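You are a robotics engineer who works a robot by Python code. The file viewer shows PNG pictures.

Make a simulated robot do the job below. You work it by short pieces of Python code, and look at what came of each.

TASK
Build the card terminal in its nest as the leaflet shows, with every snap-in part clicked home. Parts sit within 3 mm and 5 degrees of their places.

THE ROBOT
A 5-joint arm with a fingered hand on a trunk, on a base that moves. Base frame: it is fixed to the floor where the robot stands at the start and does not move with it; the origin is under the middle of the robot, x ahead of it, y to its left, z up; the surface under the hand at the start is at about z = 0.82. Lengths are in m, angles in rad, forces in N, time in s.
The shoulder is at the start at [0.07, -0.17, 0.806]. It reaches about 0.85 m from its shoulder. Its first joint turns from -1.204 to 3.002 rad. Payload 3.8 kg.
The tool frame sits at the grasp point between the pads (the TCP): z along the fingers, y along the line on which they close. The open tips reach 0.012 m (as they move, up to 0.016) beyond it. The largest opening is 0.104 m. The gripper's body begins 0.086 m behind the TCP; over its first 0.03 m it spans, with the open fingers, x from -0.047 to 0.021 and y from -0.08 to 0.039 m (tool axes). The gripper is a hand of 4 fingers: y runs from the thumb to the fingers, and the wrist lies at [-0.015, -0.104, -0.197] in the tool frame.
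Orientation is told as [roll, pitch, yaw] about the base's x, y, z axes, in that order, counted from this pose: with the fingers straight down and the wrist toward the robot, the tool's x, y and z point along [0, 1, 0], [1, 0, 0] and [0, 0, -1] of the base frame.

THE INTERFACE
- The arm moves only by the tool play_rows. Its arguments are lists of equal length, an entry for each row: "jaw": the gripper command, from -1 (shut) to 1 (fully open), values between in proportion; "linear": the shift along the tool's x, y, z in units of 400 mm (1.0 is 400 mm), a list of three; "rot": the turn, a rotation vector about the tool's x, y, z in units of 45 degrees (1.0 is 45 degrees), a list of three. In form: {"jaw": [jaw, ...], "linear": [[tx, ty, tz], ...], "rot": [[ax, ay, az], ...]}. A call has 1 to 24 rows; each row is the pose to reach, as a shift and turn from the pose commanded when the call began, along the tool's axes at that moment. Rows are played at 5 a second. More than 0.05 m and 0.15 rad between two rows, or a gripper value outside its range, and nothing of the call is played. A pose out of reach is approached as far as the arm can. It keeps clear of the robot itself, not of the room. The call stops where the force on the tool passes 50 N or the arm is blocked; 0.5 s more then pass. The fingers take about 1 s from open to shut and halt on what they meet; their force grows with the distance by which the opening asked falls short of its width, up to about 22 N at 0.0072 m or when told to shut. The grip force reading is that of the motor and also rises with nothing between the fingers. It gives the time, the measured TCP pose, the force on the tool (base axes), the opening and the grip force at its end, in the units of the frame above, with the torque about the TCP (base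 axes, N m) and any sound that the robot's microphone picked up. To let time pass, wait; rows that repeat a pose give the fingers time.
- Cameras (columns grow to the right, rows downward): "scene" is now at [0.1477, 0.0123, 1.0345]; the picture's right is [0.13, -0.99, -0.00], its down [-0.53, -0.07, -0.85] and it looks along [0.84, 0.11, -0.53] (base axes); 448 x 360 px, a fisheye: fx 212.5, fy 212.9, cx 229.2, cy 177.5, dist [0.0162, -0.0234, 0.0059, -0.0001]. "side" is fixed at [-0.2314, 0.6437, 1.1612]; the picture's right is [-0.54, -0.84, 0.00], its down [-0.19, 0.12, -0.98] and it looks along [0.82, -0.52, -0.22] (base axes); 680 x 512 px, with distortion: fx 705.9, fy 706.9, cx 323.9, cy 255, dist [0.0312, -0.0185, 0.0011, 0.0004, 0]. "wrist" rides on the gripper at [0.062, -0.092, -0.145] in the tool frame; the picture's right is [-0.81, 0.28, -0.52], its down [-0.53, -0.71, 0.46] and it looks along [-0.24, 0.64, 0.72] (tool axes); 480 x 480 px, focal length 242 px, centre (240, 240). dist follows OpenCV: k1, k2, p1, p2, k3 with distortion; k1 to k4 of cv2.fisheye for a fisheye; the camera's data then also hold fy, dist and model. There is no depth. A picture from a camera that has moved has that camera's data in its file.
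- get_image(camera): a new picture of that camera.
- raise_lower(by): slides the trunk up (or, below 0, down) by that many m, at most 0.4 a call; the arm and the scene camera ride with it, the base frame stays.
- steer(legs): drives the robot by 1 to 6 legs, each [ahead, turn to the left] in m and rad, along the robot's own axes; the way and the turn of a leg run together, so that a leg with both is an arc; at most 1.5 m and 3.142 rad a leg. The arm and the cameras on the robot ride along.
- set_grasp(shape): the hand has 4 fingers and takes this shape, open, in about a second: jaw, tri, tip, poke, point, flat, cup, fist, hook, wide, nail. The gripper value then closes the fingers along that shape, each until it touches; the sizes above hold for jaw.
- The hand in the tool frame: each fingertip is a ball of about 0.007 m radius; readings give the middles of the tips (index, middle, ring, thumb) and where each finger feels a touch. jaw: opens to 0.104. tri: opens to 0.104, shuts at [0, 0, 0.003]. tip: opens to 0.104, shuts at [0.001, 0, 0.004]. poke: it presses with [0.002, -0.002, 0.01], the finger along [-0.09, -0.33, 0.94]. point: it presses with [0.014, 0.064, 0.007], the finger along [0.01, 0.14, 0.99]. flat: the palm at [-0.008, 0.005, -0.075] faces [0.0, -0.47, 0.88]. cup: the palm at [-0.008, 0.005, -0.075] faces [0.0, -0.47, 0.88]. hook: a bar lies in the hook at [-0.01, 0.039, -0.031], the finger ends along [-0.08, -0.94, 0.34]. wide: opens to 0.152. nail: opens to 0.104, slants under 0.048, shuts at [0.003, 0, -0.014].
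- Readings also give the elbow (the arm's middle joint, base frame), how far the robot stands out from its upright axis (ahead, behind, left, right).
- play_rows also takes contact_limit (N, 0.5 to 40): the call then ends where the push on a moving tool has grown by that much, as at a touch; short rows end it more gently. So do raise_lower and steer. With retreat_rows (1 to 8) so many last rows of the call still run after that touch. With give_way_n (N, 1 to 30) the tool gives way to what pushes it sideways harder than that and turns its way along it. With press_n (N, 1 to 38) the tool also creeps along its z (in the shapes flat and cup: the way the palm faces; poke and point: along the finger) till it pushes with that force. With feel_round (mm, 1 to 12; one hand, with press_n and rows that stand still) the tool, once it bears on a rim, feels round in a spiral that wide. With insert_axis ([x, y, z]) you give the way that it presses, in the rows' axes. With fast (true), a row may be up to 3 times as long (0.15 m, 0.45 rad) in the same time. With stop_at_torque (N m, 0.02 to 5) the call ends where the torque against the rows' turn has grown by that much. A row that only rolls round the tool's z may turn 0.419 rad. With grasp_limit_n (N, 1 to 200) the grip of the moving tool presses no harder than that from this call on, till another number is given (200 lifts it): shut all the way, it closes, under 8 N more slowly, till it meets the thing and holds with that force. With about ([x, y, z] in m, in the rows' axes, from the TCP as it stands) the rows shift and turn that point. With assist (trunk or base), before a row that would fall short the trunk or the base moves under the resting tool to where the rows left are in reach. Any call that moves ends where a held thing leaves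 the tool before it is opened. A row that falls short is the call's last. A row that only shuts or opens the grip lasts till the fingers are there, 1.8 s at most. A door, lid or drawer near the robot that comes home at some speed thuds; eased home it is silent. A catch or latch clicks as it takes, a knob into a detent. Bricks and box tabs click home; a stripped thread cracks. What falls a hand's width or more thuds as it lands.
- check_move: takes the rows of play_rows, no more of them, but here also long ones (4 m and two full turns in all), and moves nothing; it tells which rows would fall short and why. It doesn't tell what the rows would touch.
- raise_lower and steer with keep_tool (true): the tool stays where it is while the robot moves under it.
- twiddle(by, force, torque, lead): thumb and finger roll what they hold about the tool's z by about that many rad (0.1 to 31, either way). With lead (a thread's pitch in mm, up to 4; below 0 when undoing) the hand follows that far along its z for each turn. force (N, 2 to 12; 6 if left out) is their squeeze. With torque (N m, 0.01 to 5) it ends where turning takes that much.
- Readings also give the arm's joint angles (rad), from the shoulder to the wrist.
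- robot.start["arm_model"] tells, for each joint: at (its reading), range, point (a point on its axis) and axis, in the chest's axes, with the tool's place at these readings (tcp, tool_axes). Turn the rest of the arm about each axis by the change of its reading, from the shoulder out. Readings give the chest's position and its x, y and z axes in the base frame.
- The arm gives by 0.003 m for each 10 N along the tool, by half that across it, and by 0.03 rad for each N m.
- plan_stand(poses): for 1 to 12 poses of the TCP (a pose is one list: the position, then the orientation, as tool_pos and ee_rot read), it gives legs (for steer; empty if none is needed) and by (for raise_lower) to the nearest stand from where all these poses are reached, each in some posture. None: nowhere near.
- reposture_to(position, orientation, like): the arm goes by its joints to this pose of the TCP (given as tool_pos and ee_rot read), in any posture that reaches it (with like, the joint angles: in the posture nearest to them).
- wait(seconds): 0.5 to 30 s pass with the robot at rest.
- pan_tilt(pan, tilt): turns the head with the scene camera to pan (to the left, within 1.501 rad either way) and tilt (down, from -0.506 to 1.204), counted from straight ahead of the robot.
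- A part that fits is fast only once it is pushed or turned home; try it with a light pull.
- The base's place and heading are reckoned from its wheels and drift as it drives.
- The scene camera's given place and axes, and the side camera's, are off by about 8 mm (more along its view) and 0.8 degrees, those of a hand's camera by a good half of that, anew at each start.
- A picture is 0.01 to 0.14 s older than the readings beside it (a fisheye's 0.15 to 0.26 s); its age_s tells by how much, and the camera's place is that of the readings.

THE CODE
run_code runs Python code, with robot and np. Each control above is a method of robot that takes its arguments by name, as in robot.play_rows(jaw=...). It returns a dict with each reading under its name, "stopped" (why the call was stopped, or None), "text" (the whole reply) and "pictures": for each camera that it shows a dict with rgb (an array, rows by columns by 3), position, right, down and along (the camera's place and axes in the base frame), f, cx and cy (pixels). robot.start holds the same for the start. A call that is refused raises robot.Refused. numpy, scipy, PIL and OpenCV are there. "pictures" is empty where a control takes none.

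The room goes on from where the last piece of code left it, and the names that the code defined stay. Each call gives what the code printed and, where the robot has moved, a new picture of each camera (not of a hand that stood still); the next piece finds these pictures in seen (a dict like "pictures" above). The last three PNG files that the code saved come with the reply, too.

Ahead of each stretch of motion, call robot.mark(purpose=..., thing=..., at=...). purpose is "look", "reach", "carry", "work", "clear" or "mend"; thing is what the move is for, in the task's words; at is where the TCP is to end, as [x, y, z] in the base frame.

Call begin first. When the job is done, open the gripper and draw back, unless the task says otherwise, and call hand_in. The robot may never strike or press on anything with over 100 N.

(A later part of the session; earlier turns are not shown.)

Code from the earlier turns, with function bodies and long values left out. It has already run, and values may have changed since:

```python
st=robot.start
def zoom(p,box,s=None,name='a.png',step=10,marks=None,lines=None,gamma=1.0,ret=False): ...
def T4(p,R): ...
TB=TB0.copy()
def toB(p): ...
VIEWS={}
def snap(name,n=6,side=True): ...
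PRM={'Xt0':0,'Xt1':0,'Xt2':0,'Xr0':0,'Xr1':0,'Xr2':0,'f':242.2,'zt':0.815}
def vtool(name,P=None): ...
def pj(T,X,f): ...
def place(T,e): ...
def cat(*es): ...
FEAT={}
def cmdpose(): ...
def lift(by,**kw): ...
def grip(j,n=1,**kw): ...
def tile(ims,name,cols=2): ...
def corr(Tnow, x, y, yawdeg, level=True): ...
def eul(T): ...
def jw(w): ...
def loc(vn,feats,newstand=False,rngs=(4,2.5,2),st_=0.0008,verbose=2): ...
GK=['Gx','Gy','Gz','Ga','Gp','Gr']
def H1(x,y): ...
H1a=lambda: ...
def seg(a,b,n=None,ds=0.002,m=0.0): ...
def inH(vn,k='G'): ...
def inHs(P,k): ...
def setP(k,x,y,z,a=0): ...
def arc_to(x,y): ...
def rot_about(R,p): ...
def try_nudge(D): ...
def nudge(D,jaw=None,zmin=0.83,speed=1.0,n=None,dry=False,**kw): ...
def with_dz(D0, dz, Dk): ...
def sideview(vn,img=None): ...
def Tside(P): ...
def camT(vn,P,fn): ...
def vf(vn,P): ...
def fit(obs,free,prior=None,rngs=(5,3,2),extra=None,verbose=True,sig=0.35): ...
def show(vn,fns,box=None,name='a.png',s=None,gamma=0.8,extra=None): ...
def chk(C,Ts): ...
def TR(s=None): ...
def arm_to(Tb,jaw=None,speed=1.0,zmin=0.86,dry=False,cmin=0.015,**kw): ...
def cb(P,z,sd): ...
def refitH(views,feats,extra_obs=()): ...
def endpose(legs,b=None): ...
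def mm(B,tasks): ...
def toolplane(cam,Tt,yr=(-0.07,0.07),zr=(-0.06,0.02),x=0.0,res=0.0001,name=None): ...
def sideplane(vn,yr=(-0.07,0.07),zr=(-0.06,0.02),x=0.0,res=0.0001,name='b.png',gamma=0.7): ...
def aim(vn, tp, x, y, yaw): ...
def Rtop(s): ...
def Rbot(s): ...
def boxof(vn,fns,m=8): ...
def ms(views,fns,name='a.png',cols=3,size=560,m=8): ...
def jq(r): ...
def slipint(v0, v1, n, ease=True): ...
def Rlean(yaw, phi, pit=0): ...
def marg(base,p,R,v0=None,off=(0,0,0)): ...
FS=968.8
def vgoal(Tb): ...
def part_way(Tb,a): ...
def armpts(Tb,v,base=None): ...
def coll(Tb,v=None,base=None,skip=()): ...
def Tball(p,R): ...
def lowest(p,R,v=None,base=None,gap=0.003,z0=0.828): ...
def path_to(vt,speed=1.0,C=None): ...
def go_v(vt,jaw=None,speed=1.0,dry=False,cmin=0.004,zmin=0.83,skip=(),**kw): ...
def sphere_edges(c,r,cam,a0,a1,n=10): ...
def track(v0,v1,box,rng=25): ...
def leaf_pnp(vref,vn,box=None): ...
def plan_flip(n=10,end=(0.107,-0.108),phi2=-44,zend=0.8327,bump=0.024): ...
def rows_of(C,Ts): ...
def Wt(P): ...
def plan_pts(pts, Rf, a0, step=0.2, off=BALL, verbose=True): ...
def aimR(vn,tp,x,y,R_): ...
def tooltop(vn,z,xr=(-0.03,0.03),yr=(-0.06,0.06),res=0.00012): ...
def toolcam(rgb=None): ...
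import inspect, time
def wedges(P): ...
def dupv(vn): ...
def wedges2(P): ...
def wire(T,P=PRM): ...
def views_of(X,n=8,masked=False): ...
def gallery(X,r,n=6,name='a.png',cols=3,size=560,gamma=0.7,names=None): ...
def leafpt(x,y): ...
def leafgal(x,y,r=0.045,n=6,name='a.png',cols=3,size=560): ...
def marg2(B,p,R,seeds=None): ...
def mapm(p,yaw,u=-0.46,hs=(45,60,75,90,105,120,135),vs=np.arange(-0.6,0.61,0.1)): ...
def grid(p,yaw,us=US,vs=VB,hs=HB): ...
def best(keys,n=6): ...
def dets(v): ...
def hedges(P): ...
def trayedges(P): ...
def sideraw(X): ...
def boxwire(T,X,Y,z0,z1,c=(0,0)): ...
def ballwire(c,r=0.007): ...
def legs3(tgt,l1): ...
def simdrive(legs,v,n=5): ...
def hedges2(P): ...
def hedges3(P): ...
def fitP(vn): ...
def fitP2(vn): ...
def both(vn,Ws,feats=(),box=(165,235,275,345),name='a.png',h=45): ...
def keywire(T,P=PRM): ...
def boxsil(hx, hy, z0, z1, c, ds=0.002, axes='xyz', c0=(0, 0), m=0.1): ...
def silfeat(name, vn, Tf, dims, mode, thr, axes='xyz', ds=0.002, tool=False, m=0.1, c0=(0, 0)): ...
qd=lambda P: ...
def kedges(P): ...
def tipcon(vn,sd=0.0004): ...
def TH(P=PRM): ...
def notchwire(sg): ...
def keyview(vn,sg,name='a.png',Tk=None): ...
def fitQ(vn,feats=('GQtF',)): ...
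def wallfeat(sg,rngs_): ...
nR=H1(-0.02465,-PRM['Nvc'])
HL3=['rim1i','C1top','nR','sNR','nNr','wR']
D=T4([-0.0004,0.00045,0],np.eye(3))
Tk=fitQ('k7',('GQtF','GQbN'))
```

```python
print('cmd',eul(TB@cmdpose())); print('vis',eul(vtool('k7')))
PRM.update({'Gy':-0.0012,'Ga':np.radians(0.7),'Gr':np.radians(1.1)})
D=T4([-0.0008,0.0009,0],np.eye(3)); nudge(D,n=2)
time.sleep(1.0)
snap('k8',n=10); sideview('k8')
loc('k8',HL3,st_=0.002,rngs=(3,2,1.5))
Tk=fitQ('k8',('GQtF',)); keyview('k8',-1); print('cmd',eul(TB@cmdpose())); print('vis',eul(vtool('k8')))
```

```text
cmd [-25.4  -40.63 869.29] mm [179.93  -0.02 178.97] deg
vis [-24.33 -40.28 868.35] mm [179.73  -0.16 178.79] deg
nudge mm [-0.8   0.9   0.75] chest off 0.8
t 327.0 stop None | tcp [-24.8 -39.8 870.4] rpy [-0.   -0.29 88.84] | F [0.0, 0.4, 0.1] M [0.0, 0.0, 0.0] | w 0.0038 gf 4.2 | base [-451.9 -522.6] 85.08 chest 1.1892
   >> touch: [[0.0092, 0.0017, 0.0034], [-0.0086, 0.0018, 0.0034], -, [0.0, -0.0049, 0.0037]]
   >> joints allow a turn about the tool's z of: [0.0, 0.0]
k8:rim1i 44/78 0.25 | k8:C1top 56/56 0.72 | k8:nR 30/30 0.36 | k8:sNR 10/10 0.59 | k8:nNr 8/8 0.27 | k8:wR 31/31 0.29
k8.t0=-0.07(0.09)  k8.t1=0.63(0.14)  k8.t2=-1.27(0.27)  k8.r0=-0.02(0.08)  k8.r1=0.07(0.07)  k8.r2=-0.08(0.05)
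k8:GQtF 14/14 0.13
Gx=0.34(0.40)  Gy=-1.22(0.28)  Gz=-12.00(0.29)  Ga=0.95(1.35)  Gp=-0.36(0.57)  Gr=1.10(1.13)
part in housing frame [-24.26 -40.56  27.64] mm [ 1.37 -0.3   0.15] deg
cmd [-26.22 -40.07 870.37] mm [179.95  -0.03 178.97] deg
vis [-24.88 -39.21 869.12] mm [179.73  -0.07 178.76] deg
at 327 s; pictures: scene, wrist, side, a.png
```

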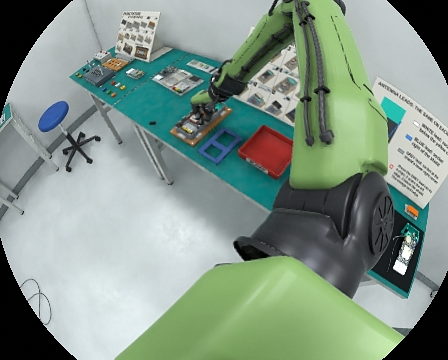

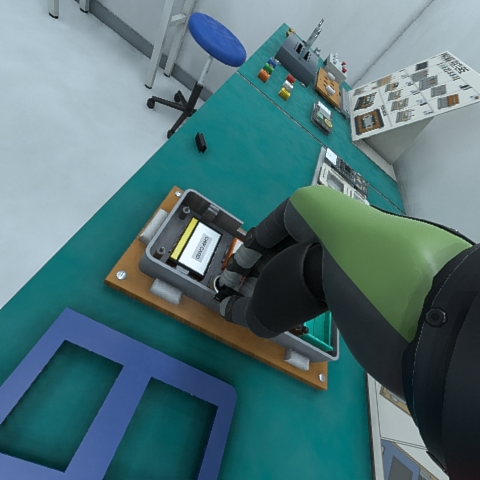

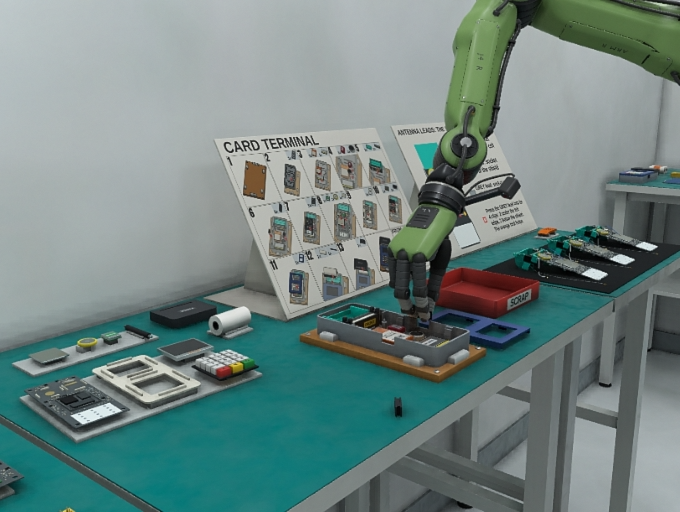

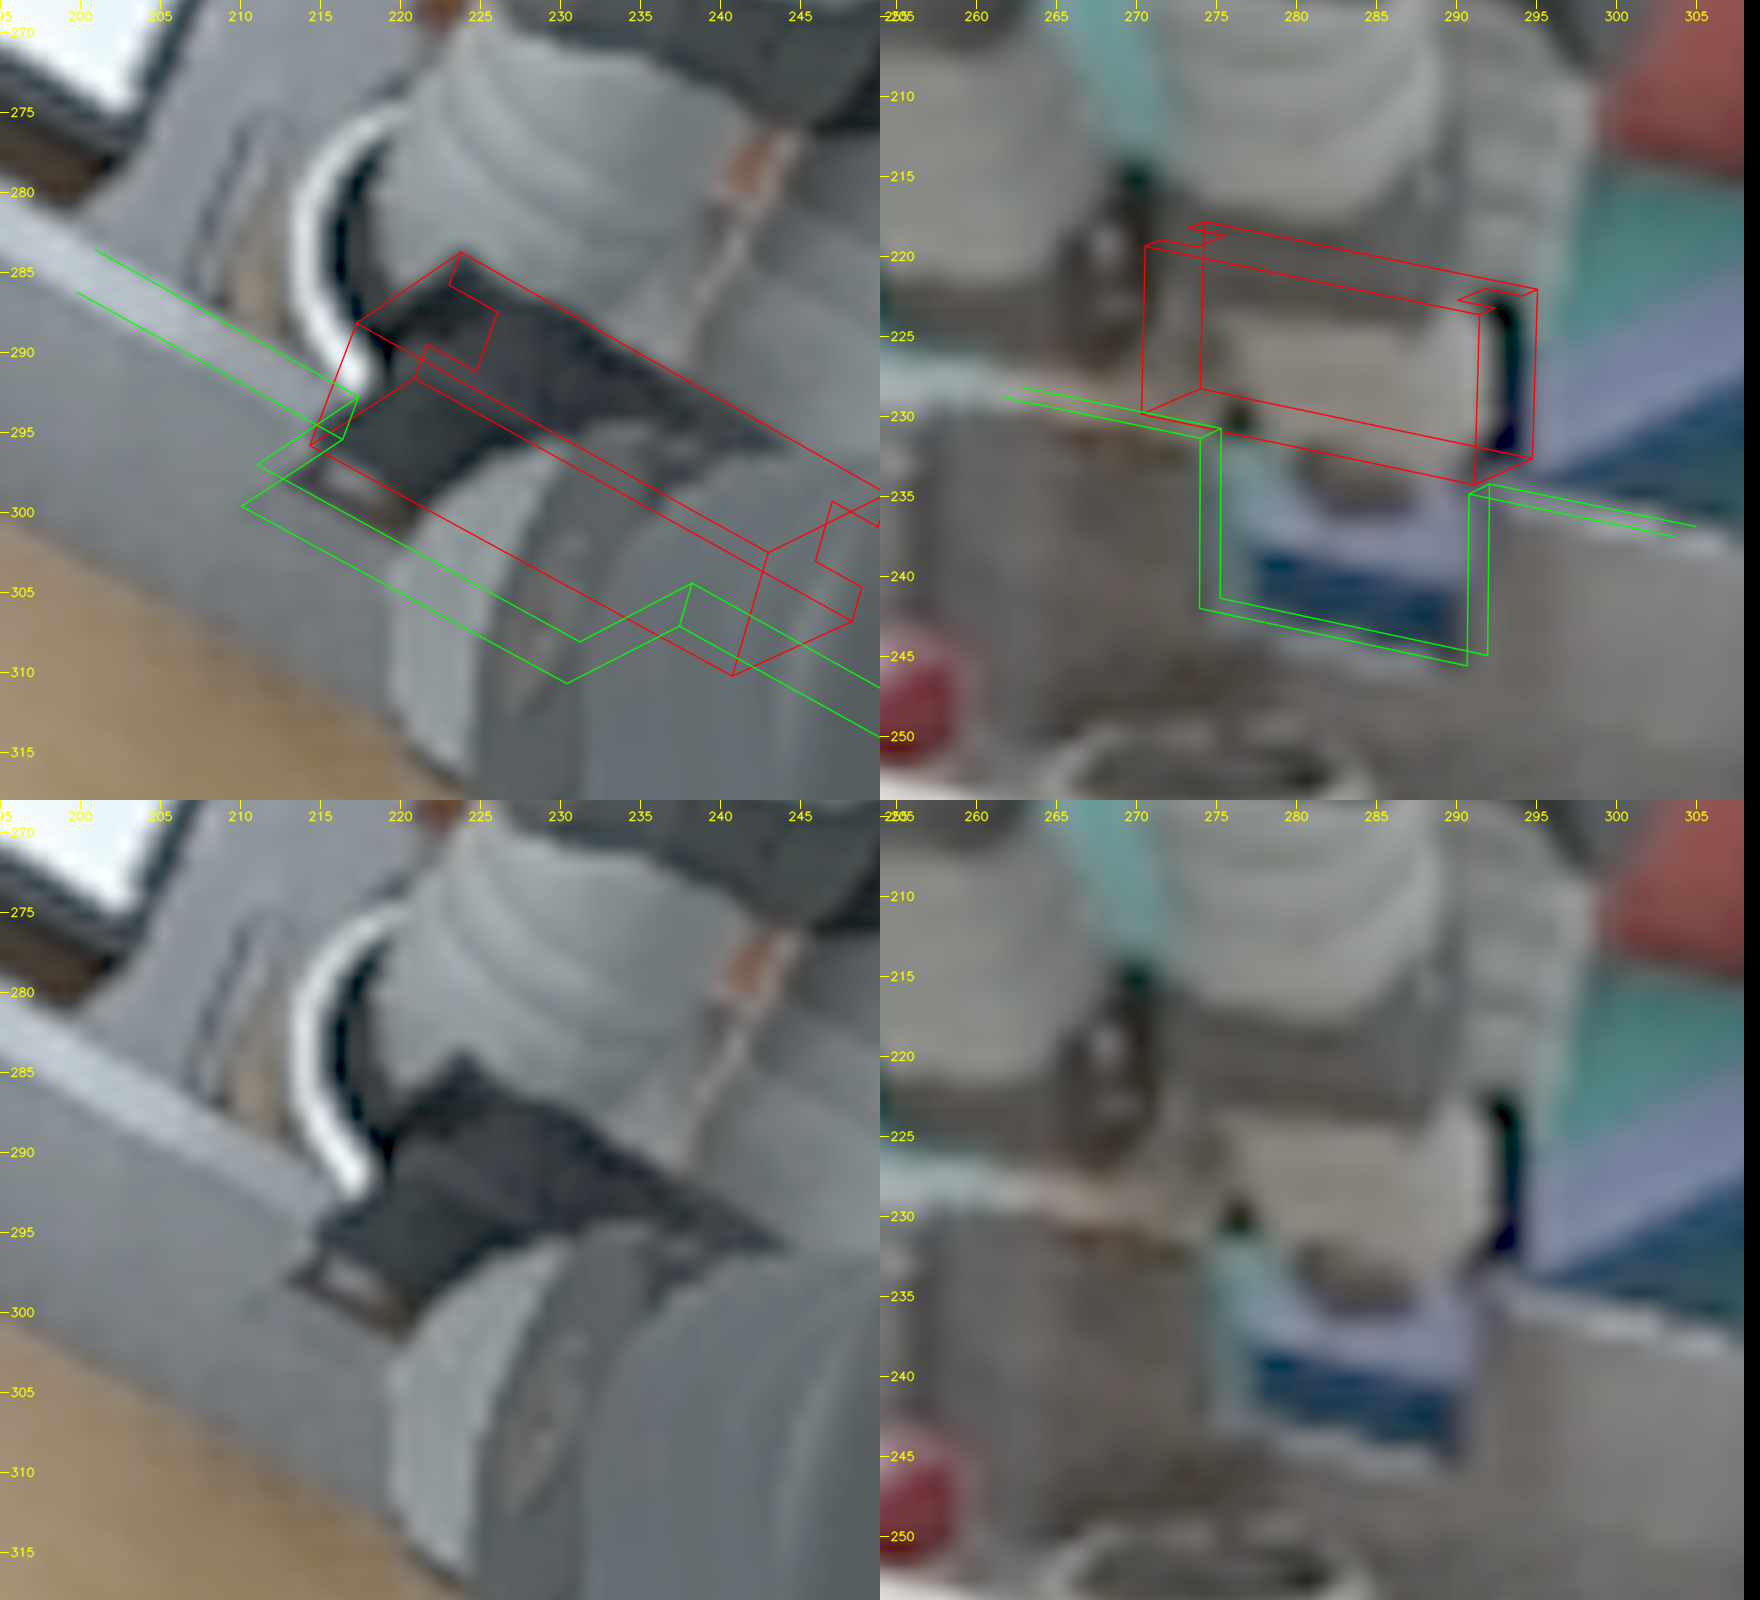

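```python
r=lift(-0.012,contact_limit=2.5)
snap('k9',n=10); sideview('k9')
loc('k9',HL3,st_=0.002,rngs=(3,2,1.5))
G8={k:PRM[k] for k in GK}
Tk=inH('k9'); keyview('k9',-1); print(st['fingertips'])
```

```text
t 328.1 stop the force on the tool changed by as much as was asked; the commanded pose is now the measured one | tcp [-25.3 -40.5 867.6] rpy [ 0.   -0.06 88.84] | F [-1.0, 0.0, -0.1] M [-0.01, 0.04, -0.01] | w 0.0022 gf 4.1 | base [-451.9 -522.7] 85.07 chest 1.1867
   >> touch: [[0.0085, 0.0027, 0.0034], [-0.0084, 0.0017, 0.0042], -, [-0.0014, -0.0048, 0.0021]]
   >> stopped: the force on the tool changed by as much as was asked; the commanded pose is now the measured one
k9:rim1i 43/78 0.41 | k9:C1top 56/56 0.63 | k9:nR 30/30 0.37 | k9:sNR 9/10 0.58 | k9:nNr 8/8 0.20 | k9:wR 31/31 0.36
k9.t0=0.14(0.09)  k9.t1=2.00(0.15)  k9.t2=-1.48(0.29)  k9.r0=0.01(0.08)  k9.r1=0.04(0.08)  k9.r2=-0.07(0.06)
part in housing frame [-24.5  -39.92  24.64] mm [ 1.17 -0.33  0.16] deg
[[0.0097, 0.0082, 0.004], [-0.009, 0.0079, 0.0035], [-0.0255, -0.0055, -0.0626], [-0.0009, -0.0103, 0.0034]]
at 328 s; pictures: scene, wrist, side, a.png
```

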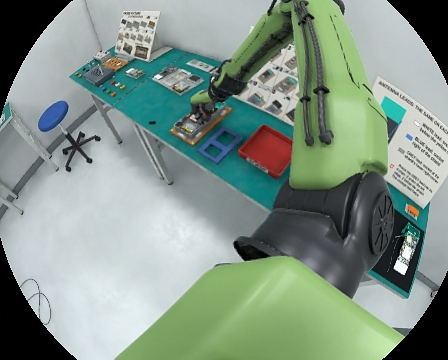

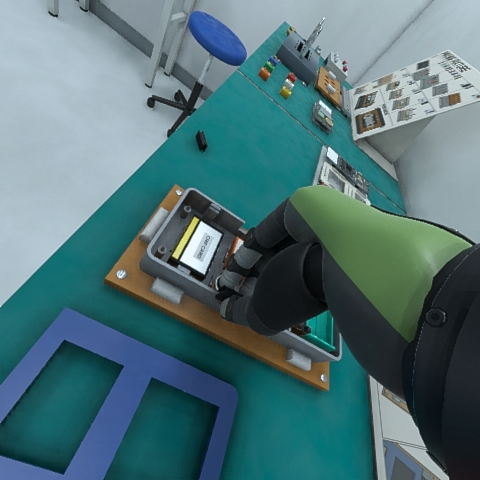

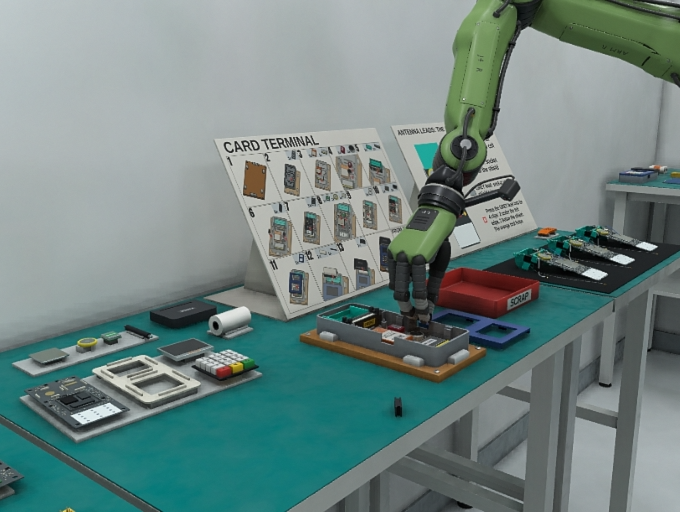

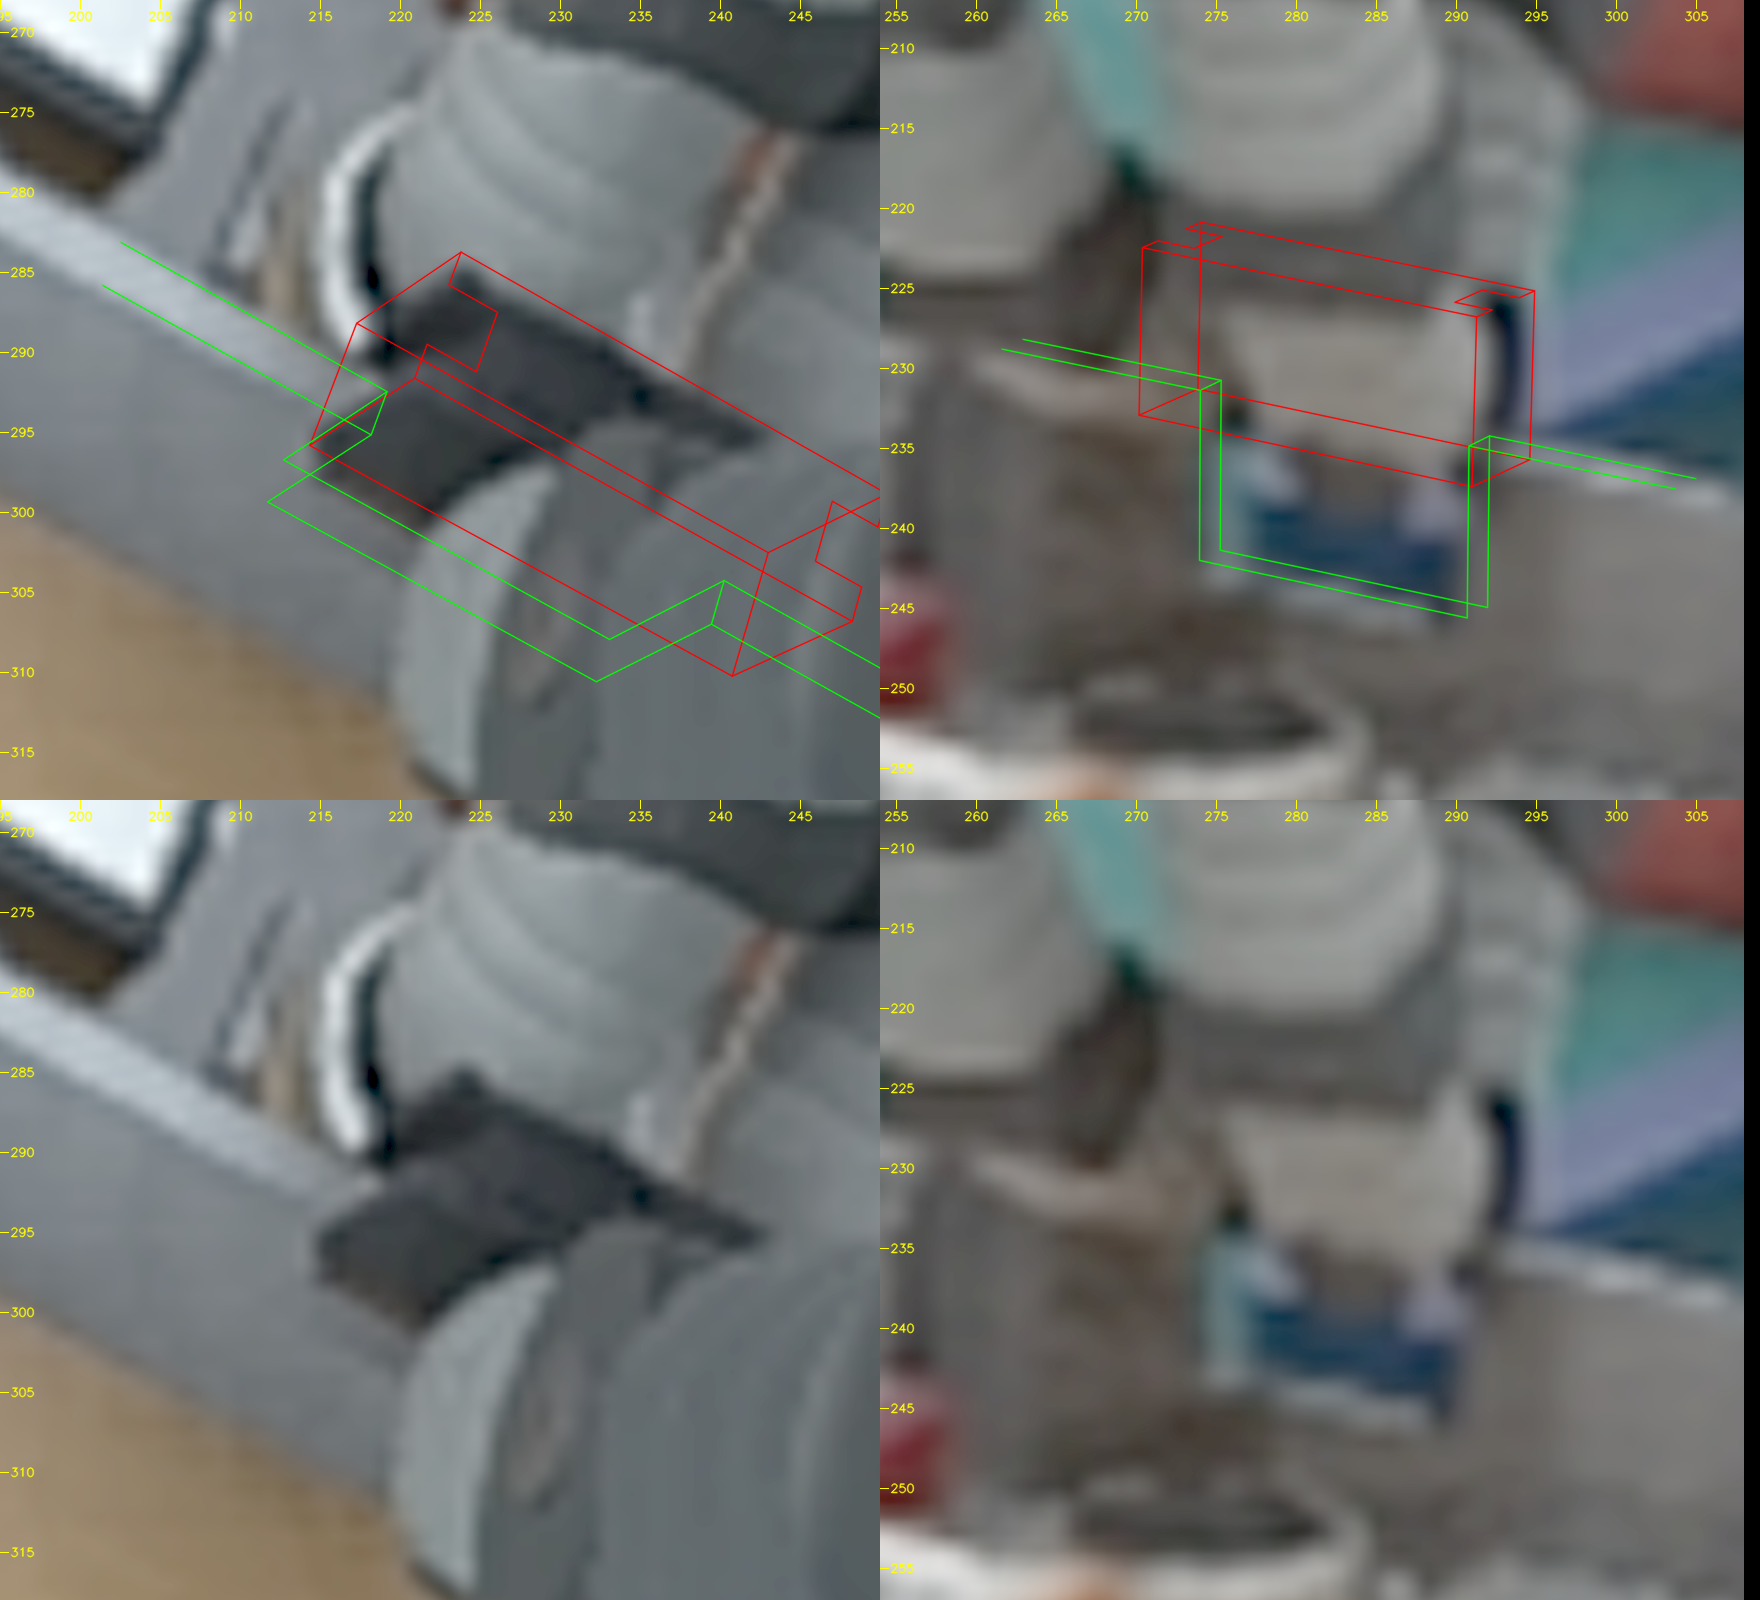

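```python
r=lift(-0.011,contact_limit=4)
snap('k10',n=10); sideview('k10')
loc('k10',HL3,st_=0.002,rngs=(3,2,1.5))
Tk=fitQ('k10',('GQtF',)); keyview('k10',-1); print(st['fingertips'])
```

```text
t 329.4 stop None | tcp [-23.7 -39.  856.2] rpy [ 0.   -0.17 88.84] | F [0.1, -1.4, 0.4] M [0.03, -0.01, 0.0] | w 0.0024 gf 4.0 | base [-452.  -522.6] 85.07 chest 1.1766
   >> touch: [[0.0097, 0.0019, 0.0044], [-0.0092, 0.0017, 0.004], -, [0.0001, -0.0053, 0.0028]]
k10:rim1i 39/78 0.57 | k10:C1top 56/56 0.60 | k10:nR 30/30 0.28 | k10:sNR 8/10 0.48 | k10:nNr 8/8 0.29 | k10:wR 30/31 0.46
k10.t0=-1.29(0.09)  k10.t1=0.92(0.19)  k10.t2=-1.73(0.37)  k10.r0=0.01(0.08)  k10.r1=0.04(0.08)  k10.r2=-0.04(0.05)
k10:GQtF 13/14 0.18
Gx=0.34(0.40)  Gy=-1.25(0.28)  Gz=-12.03(0.29)  Ga=1.03(1.34)  Gp=-0.37(0.57)  Gr=1.11(1.13)
part in housing frame [-24.32 -39.47  12.97] mm [ 1.29 -0.34  0.27] deg
[[0.0097, 0.0082, 0.004], [-0.009, 0.0079, 0.0035], [-0.0255, -0.0055, -0.0626], [0.0005, -0.0106, 0.003]]
at 329 s; pictures: scene, wrist, side, a.png
```

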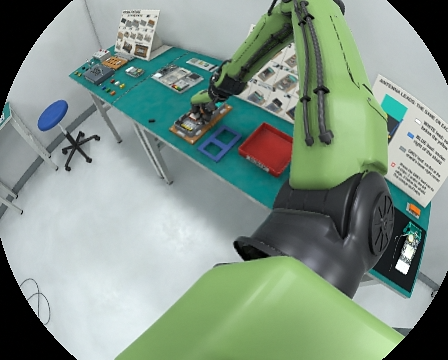

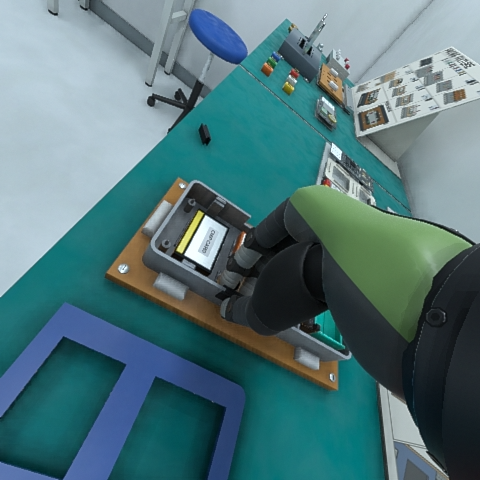

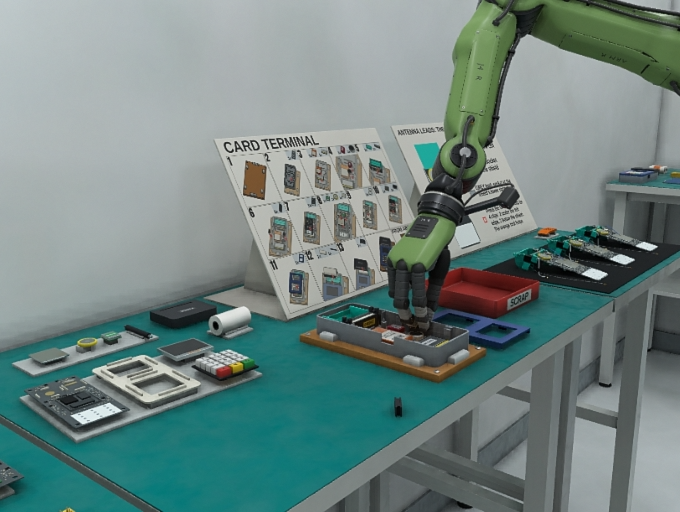

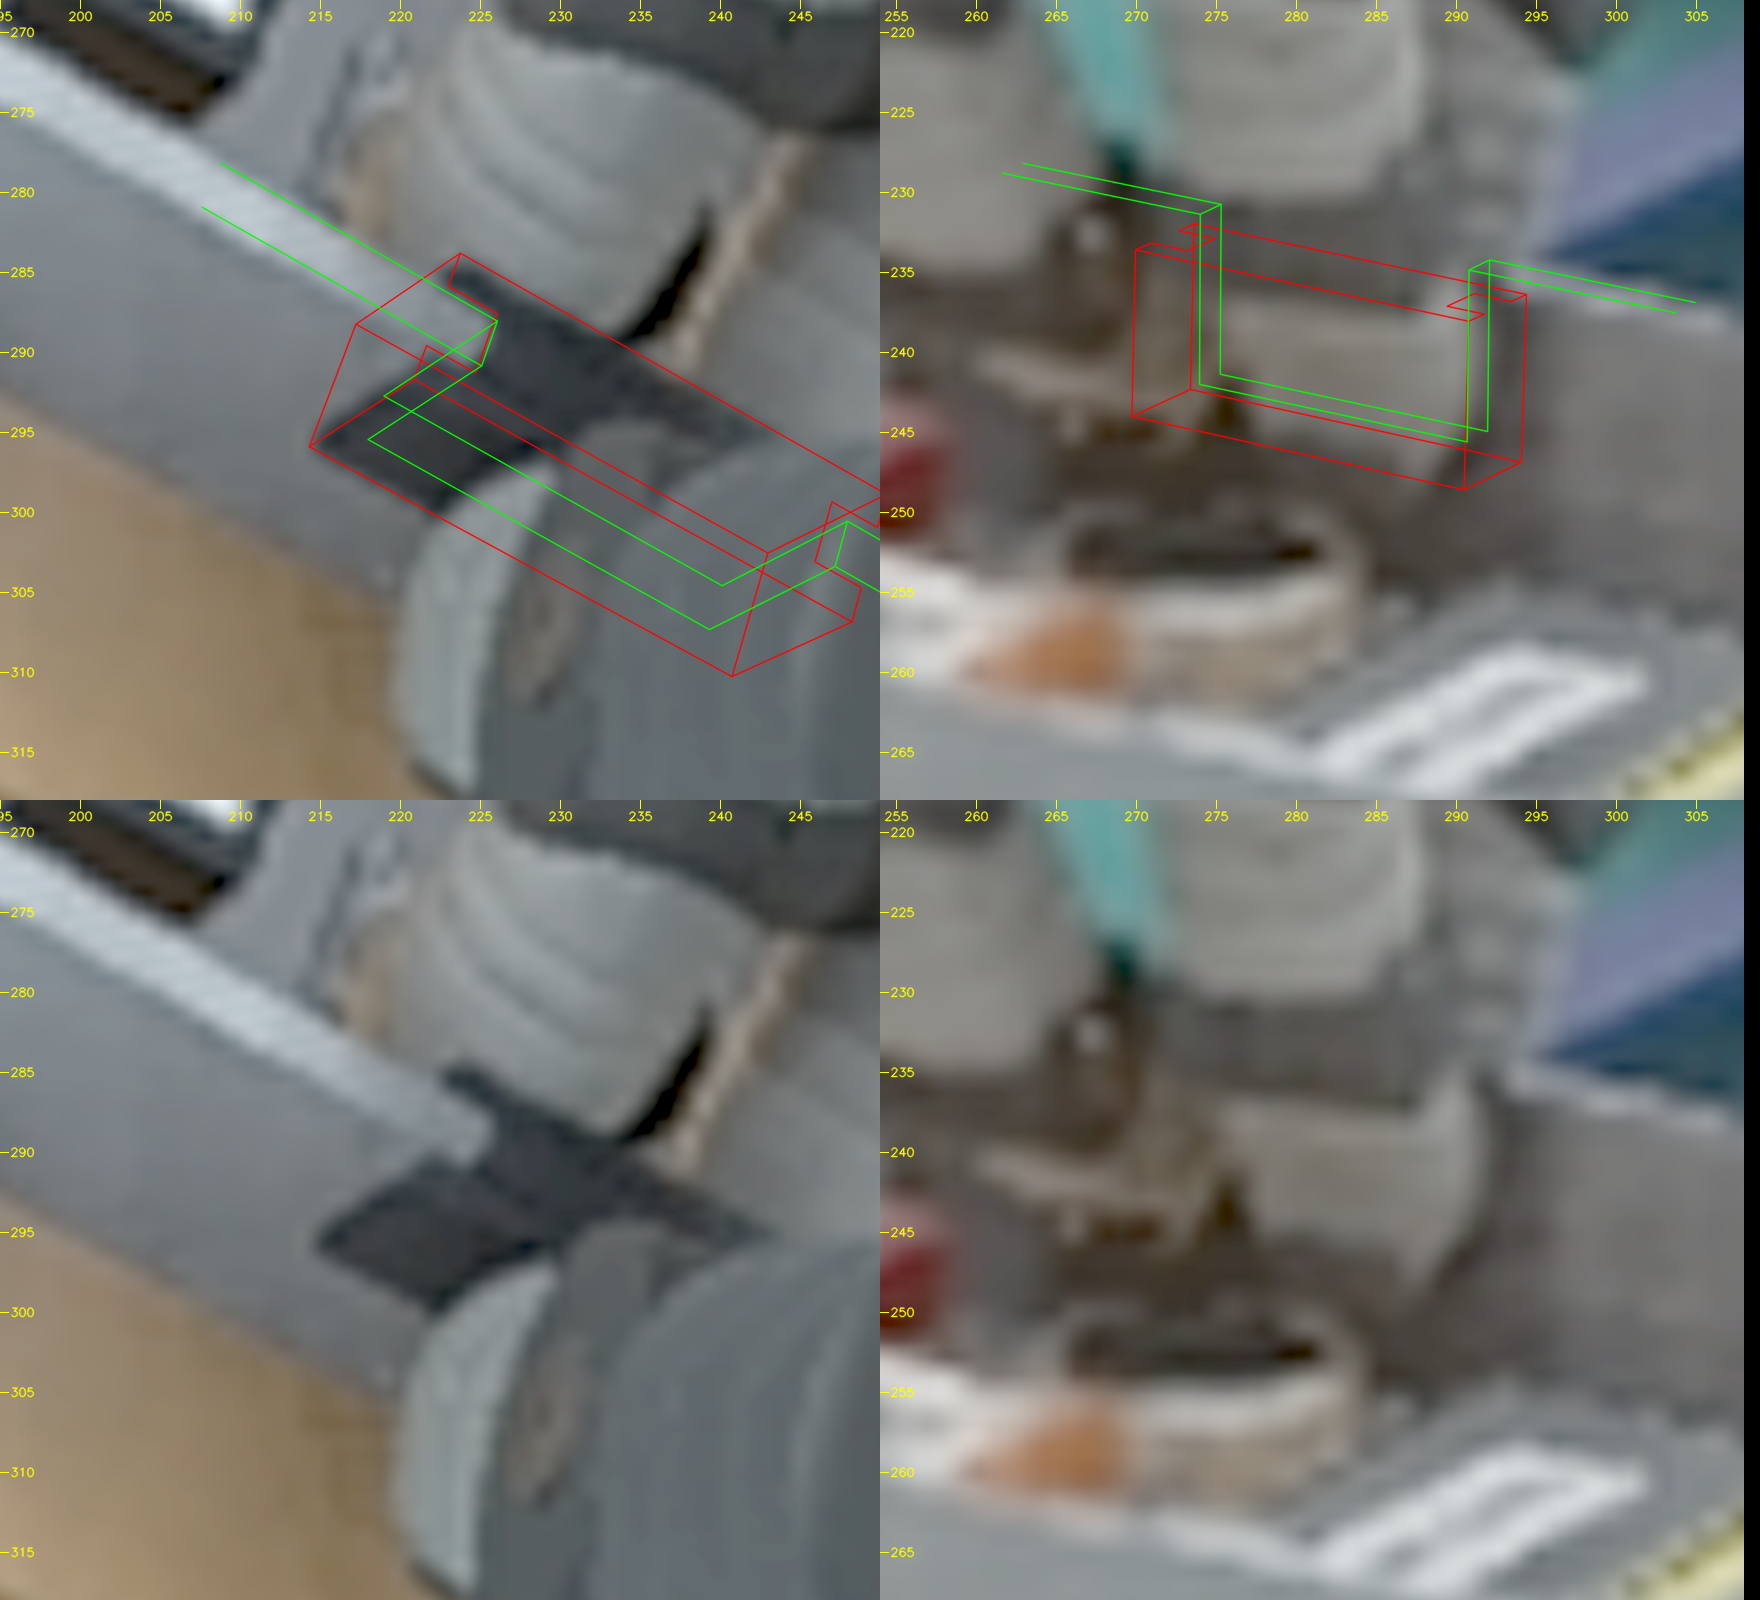

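```python
robot.mark(purpose='work',thing='side key',at=toB([nR[0],nR[1],0.853]).tolist())
r=lift(-0.004,contact_limit=6)
print(st['fingertips'])
```

```text
t 330.2 stop None | tcp [-25.2 -39.4 853. ] rpy [-0.11 -0.17 88.84] | F [0.4, -0.2, 4.1] M [-0.02, 0.02, 0.0] | w 0.0028 gf 3.9 | base [-452.1 -522.7] 85.07 chest 1.174
   >> touch: [[0.0091, 0.0033, 0.0045], [-0.0093, 0.0018, 0.003], -, [0.0002, -0.0055, 0.0029]]
[[0.0089, 0.007, 0.0045], [-0.0085, 0.0073, 0.0043], [-0.0255, -0.0055, -0.0626], [0.0005, -0.0106, 0.003]]
at 330 s; pictures: scene, wrist, side
```

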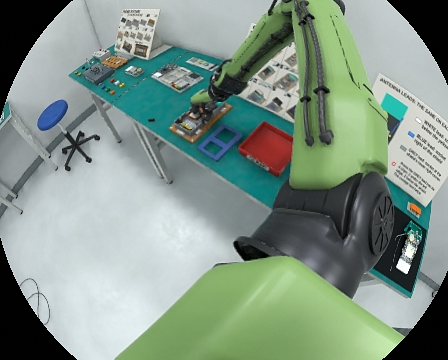

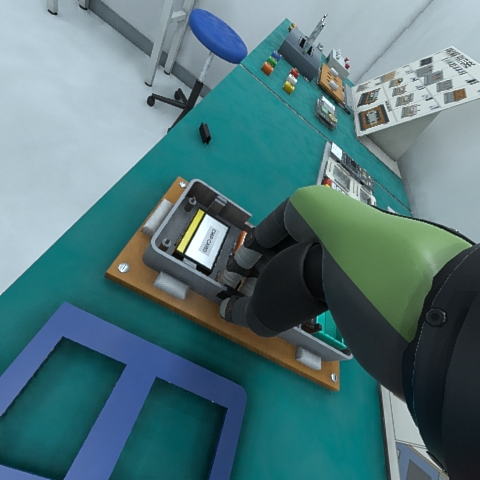

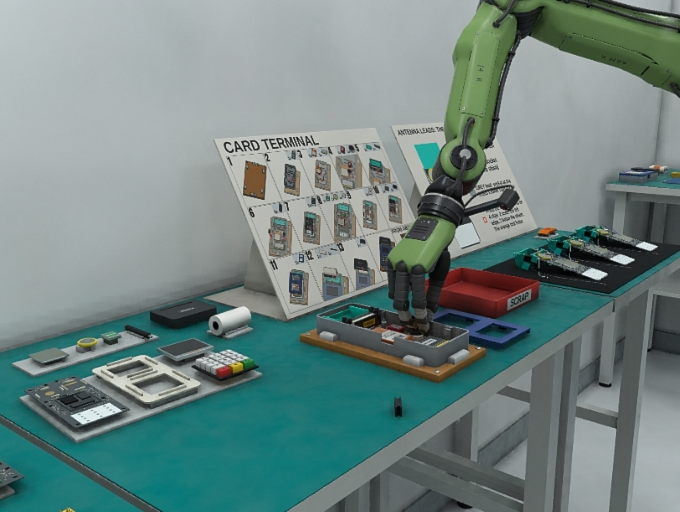

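```python
grip(jw(0.012))
lift(0.017)
grip(-1,grasp_limit_n=14)
r=lift(-0.010,contact_limit=14)
snap('k11'); sideview('k11')
```

```text
t 332.0 stop None | tcp [-25.2 -39.4 852.7] rpy [ 0.   -0.06 88.84] | F [-0.5, -0.3, 0.9] M [-0.01, 0.01, -0.02] | w 0.0098 gf 0.0 | base [-452.2 -522.6] 85.06 chest 1.1737
   >> mean force: [0.01, -0.31, 1.25]
   >> joints allow a turn about the tool's z of: [0.0, 0.0]
   tips [[0.0093, 0.0123, 0.0042], [-0.0097, 0.0114, 0.0031], [-0.0255, -0.0055, -0.0626], [-0.001, -0.0153, 0.0029]]
t 333.0 stop None | tcp [-23.6 -39.2 869.1] rpy [ 0.   -0.06 88.84] | F [0.3, -0.8, -1.1] M [-0.01, -0.01, 0.02] | w 0.0108 gf 0.0 | base [-452.2 -522.7] 85.07 chest 1.1902
t 334.1 stop None | tcp [-25.2 -38.5 870.1] rpy [ 0.   -0.17 88.9 ] | F [0.3, 0.0, -0.3] M [-0.03, 0.0, -0.01] | w 0.0 gf 14.1 | base [-452.3 -522.7] 85.07 chest 1.1902
   >> mean force: [0.13, -0.03, -0.23]
   >> joints allow a turn about the tool's z of: [0.0, 0.0]
   tips [[0.0088, 0.0044, 0.0037], [-0.0086, 0.003, 0.0028], [-0.0242, -0.0078, -0.0587], [-0.0001, -0.0024, 0.0022]]
t 335.4 stop the force on the tool changed by as much as was asked; the commanded pose is now the measured one | tcp [-25.  -35.4 867.9] rpy [ 0.17 -0.46 88.9 ] | F [1.7, -0.8, 6.7] M [-0.06, 0.0, 0.01] | w 0.0 gf 5.1 | base [-452.4 -522.8] 85.07 chest 1.1829
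   >> touch: [-, -, -, [0.0008, -0.0021, 0.0087]]
   >> stopped: the force on the tool changed by as much as was asked; the commanded pose is now the measured one
at 335 s; pictures: scene, wrist, side
```

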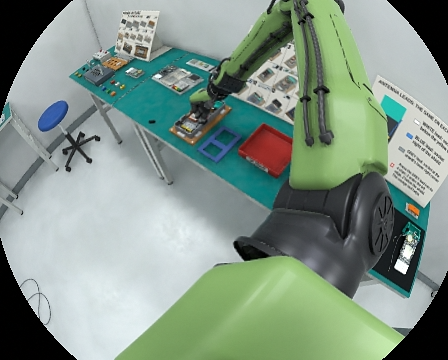

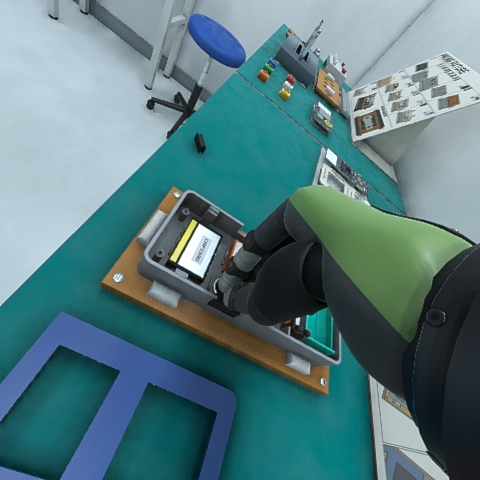

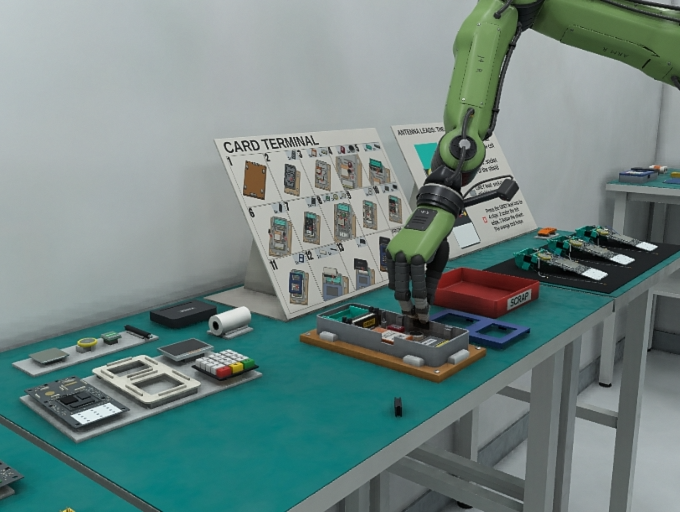

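```python
robot.mark(purpose='clear',thing='side key',at=toB([-0.025,-0.039,0.91]).tolist())
lift(0.045)
snap('k12',n=10); sideview('k12')
loc('k12',HL3,st_=0.002,rngs=(3,2,1.5))
setP('Q1',-0.02465,-0.0408,0.015,0)
Tq=inHs(PRM,'Q1')
both('k12',keywire(Tq),['wR'],(180,285,240,345),h=25)
a0=zoom(VIEWS['k12'],(180,285,240,345),13,None,5,gamma=0.6,ret=True); c=pj(Tside(PRM),Tq[None,:3,3],FS)[0]; b0=zoom(VIEWS['k12s'],(c[0]-25,c[1]-30,c[0]+25,c[1]+20),16,None,5,gamma=0.6,ret=True); tile([a0,b0],'b.png')
```

```text
t 336.6 stop None | tcp [-24.2 -37.  910.8] rpy [ 0.11 -0.17 88.96] | F [-0.2, -0.1, -0.5] M [-0.01, 0.01, -0.04] | w 0.0 gf 12.3 | base [-452.4 -522.8] 85.07 chest 1.2285
k12:rim1i 56/78 0.41 | k12:C1top 56/56 0.50 | k12:nR 29/30 0.47 | k12:sNR 9/10 0.48 | k12:nNr 8/8 0.33 | k12:wR 31/31 0.39
k12.t0=-0.48(0.14)  k12.t1=0.69(0.15)  k12.t2=-1.48(0.29)  k12.r0=0.03(0.08)  k12.r1=0.02(0.08)  k12.r2=-0.11(0.06)
at 337 s; pictures: scene, wrist, side, a.png, b.png
```

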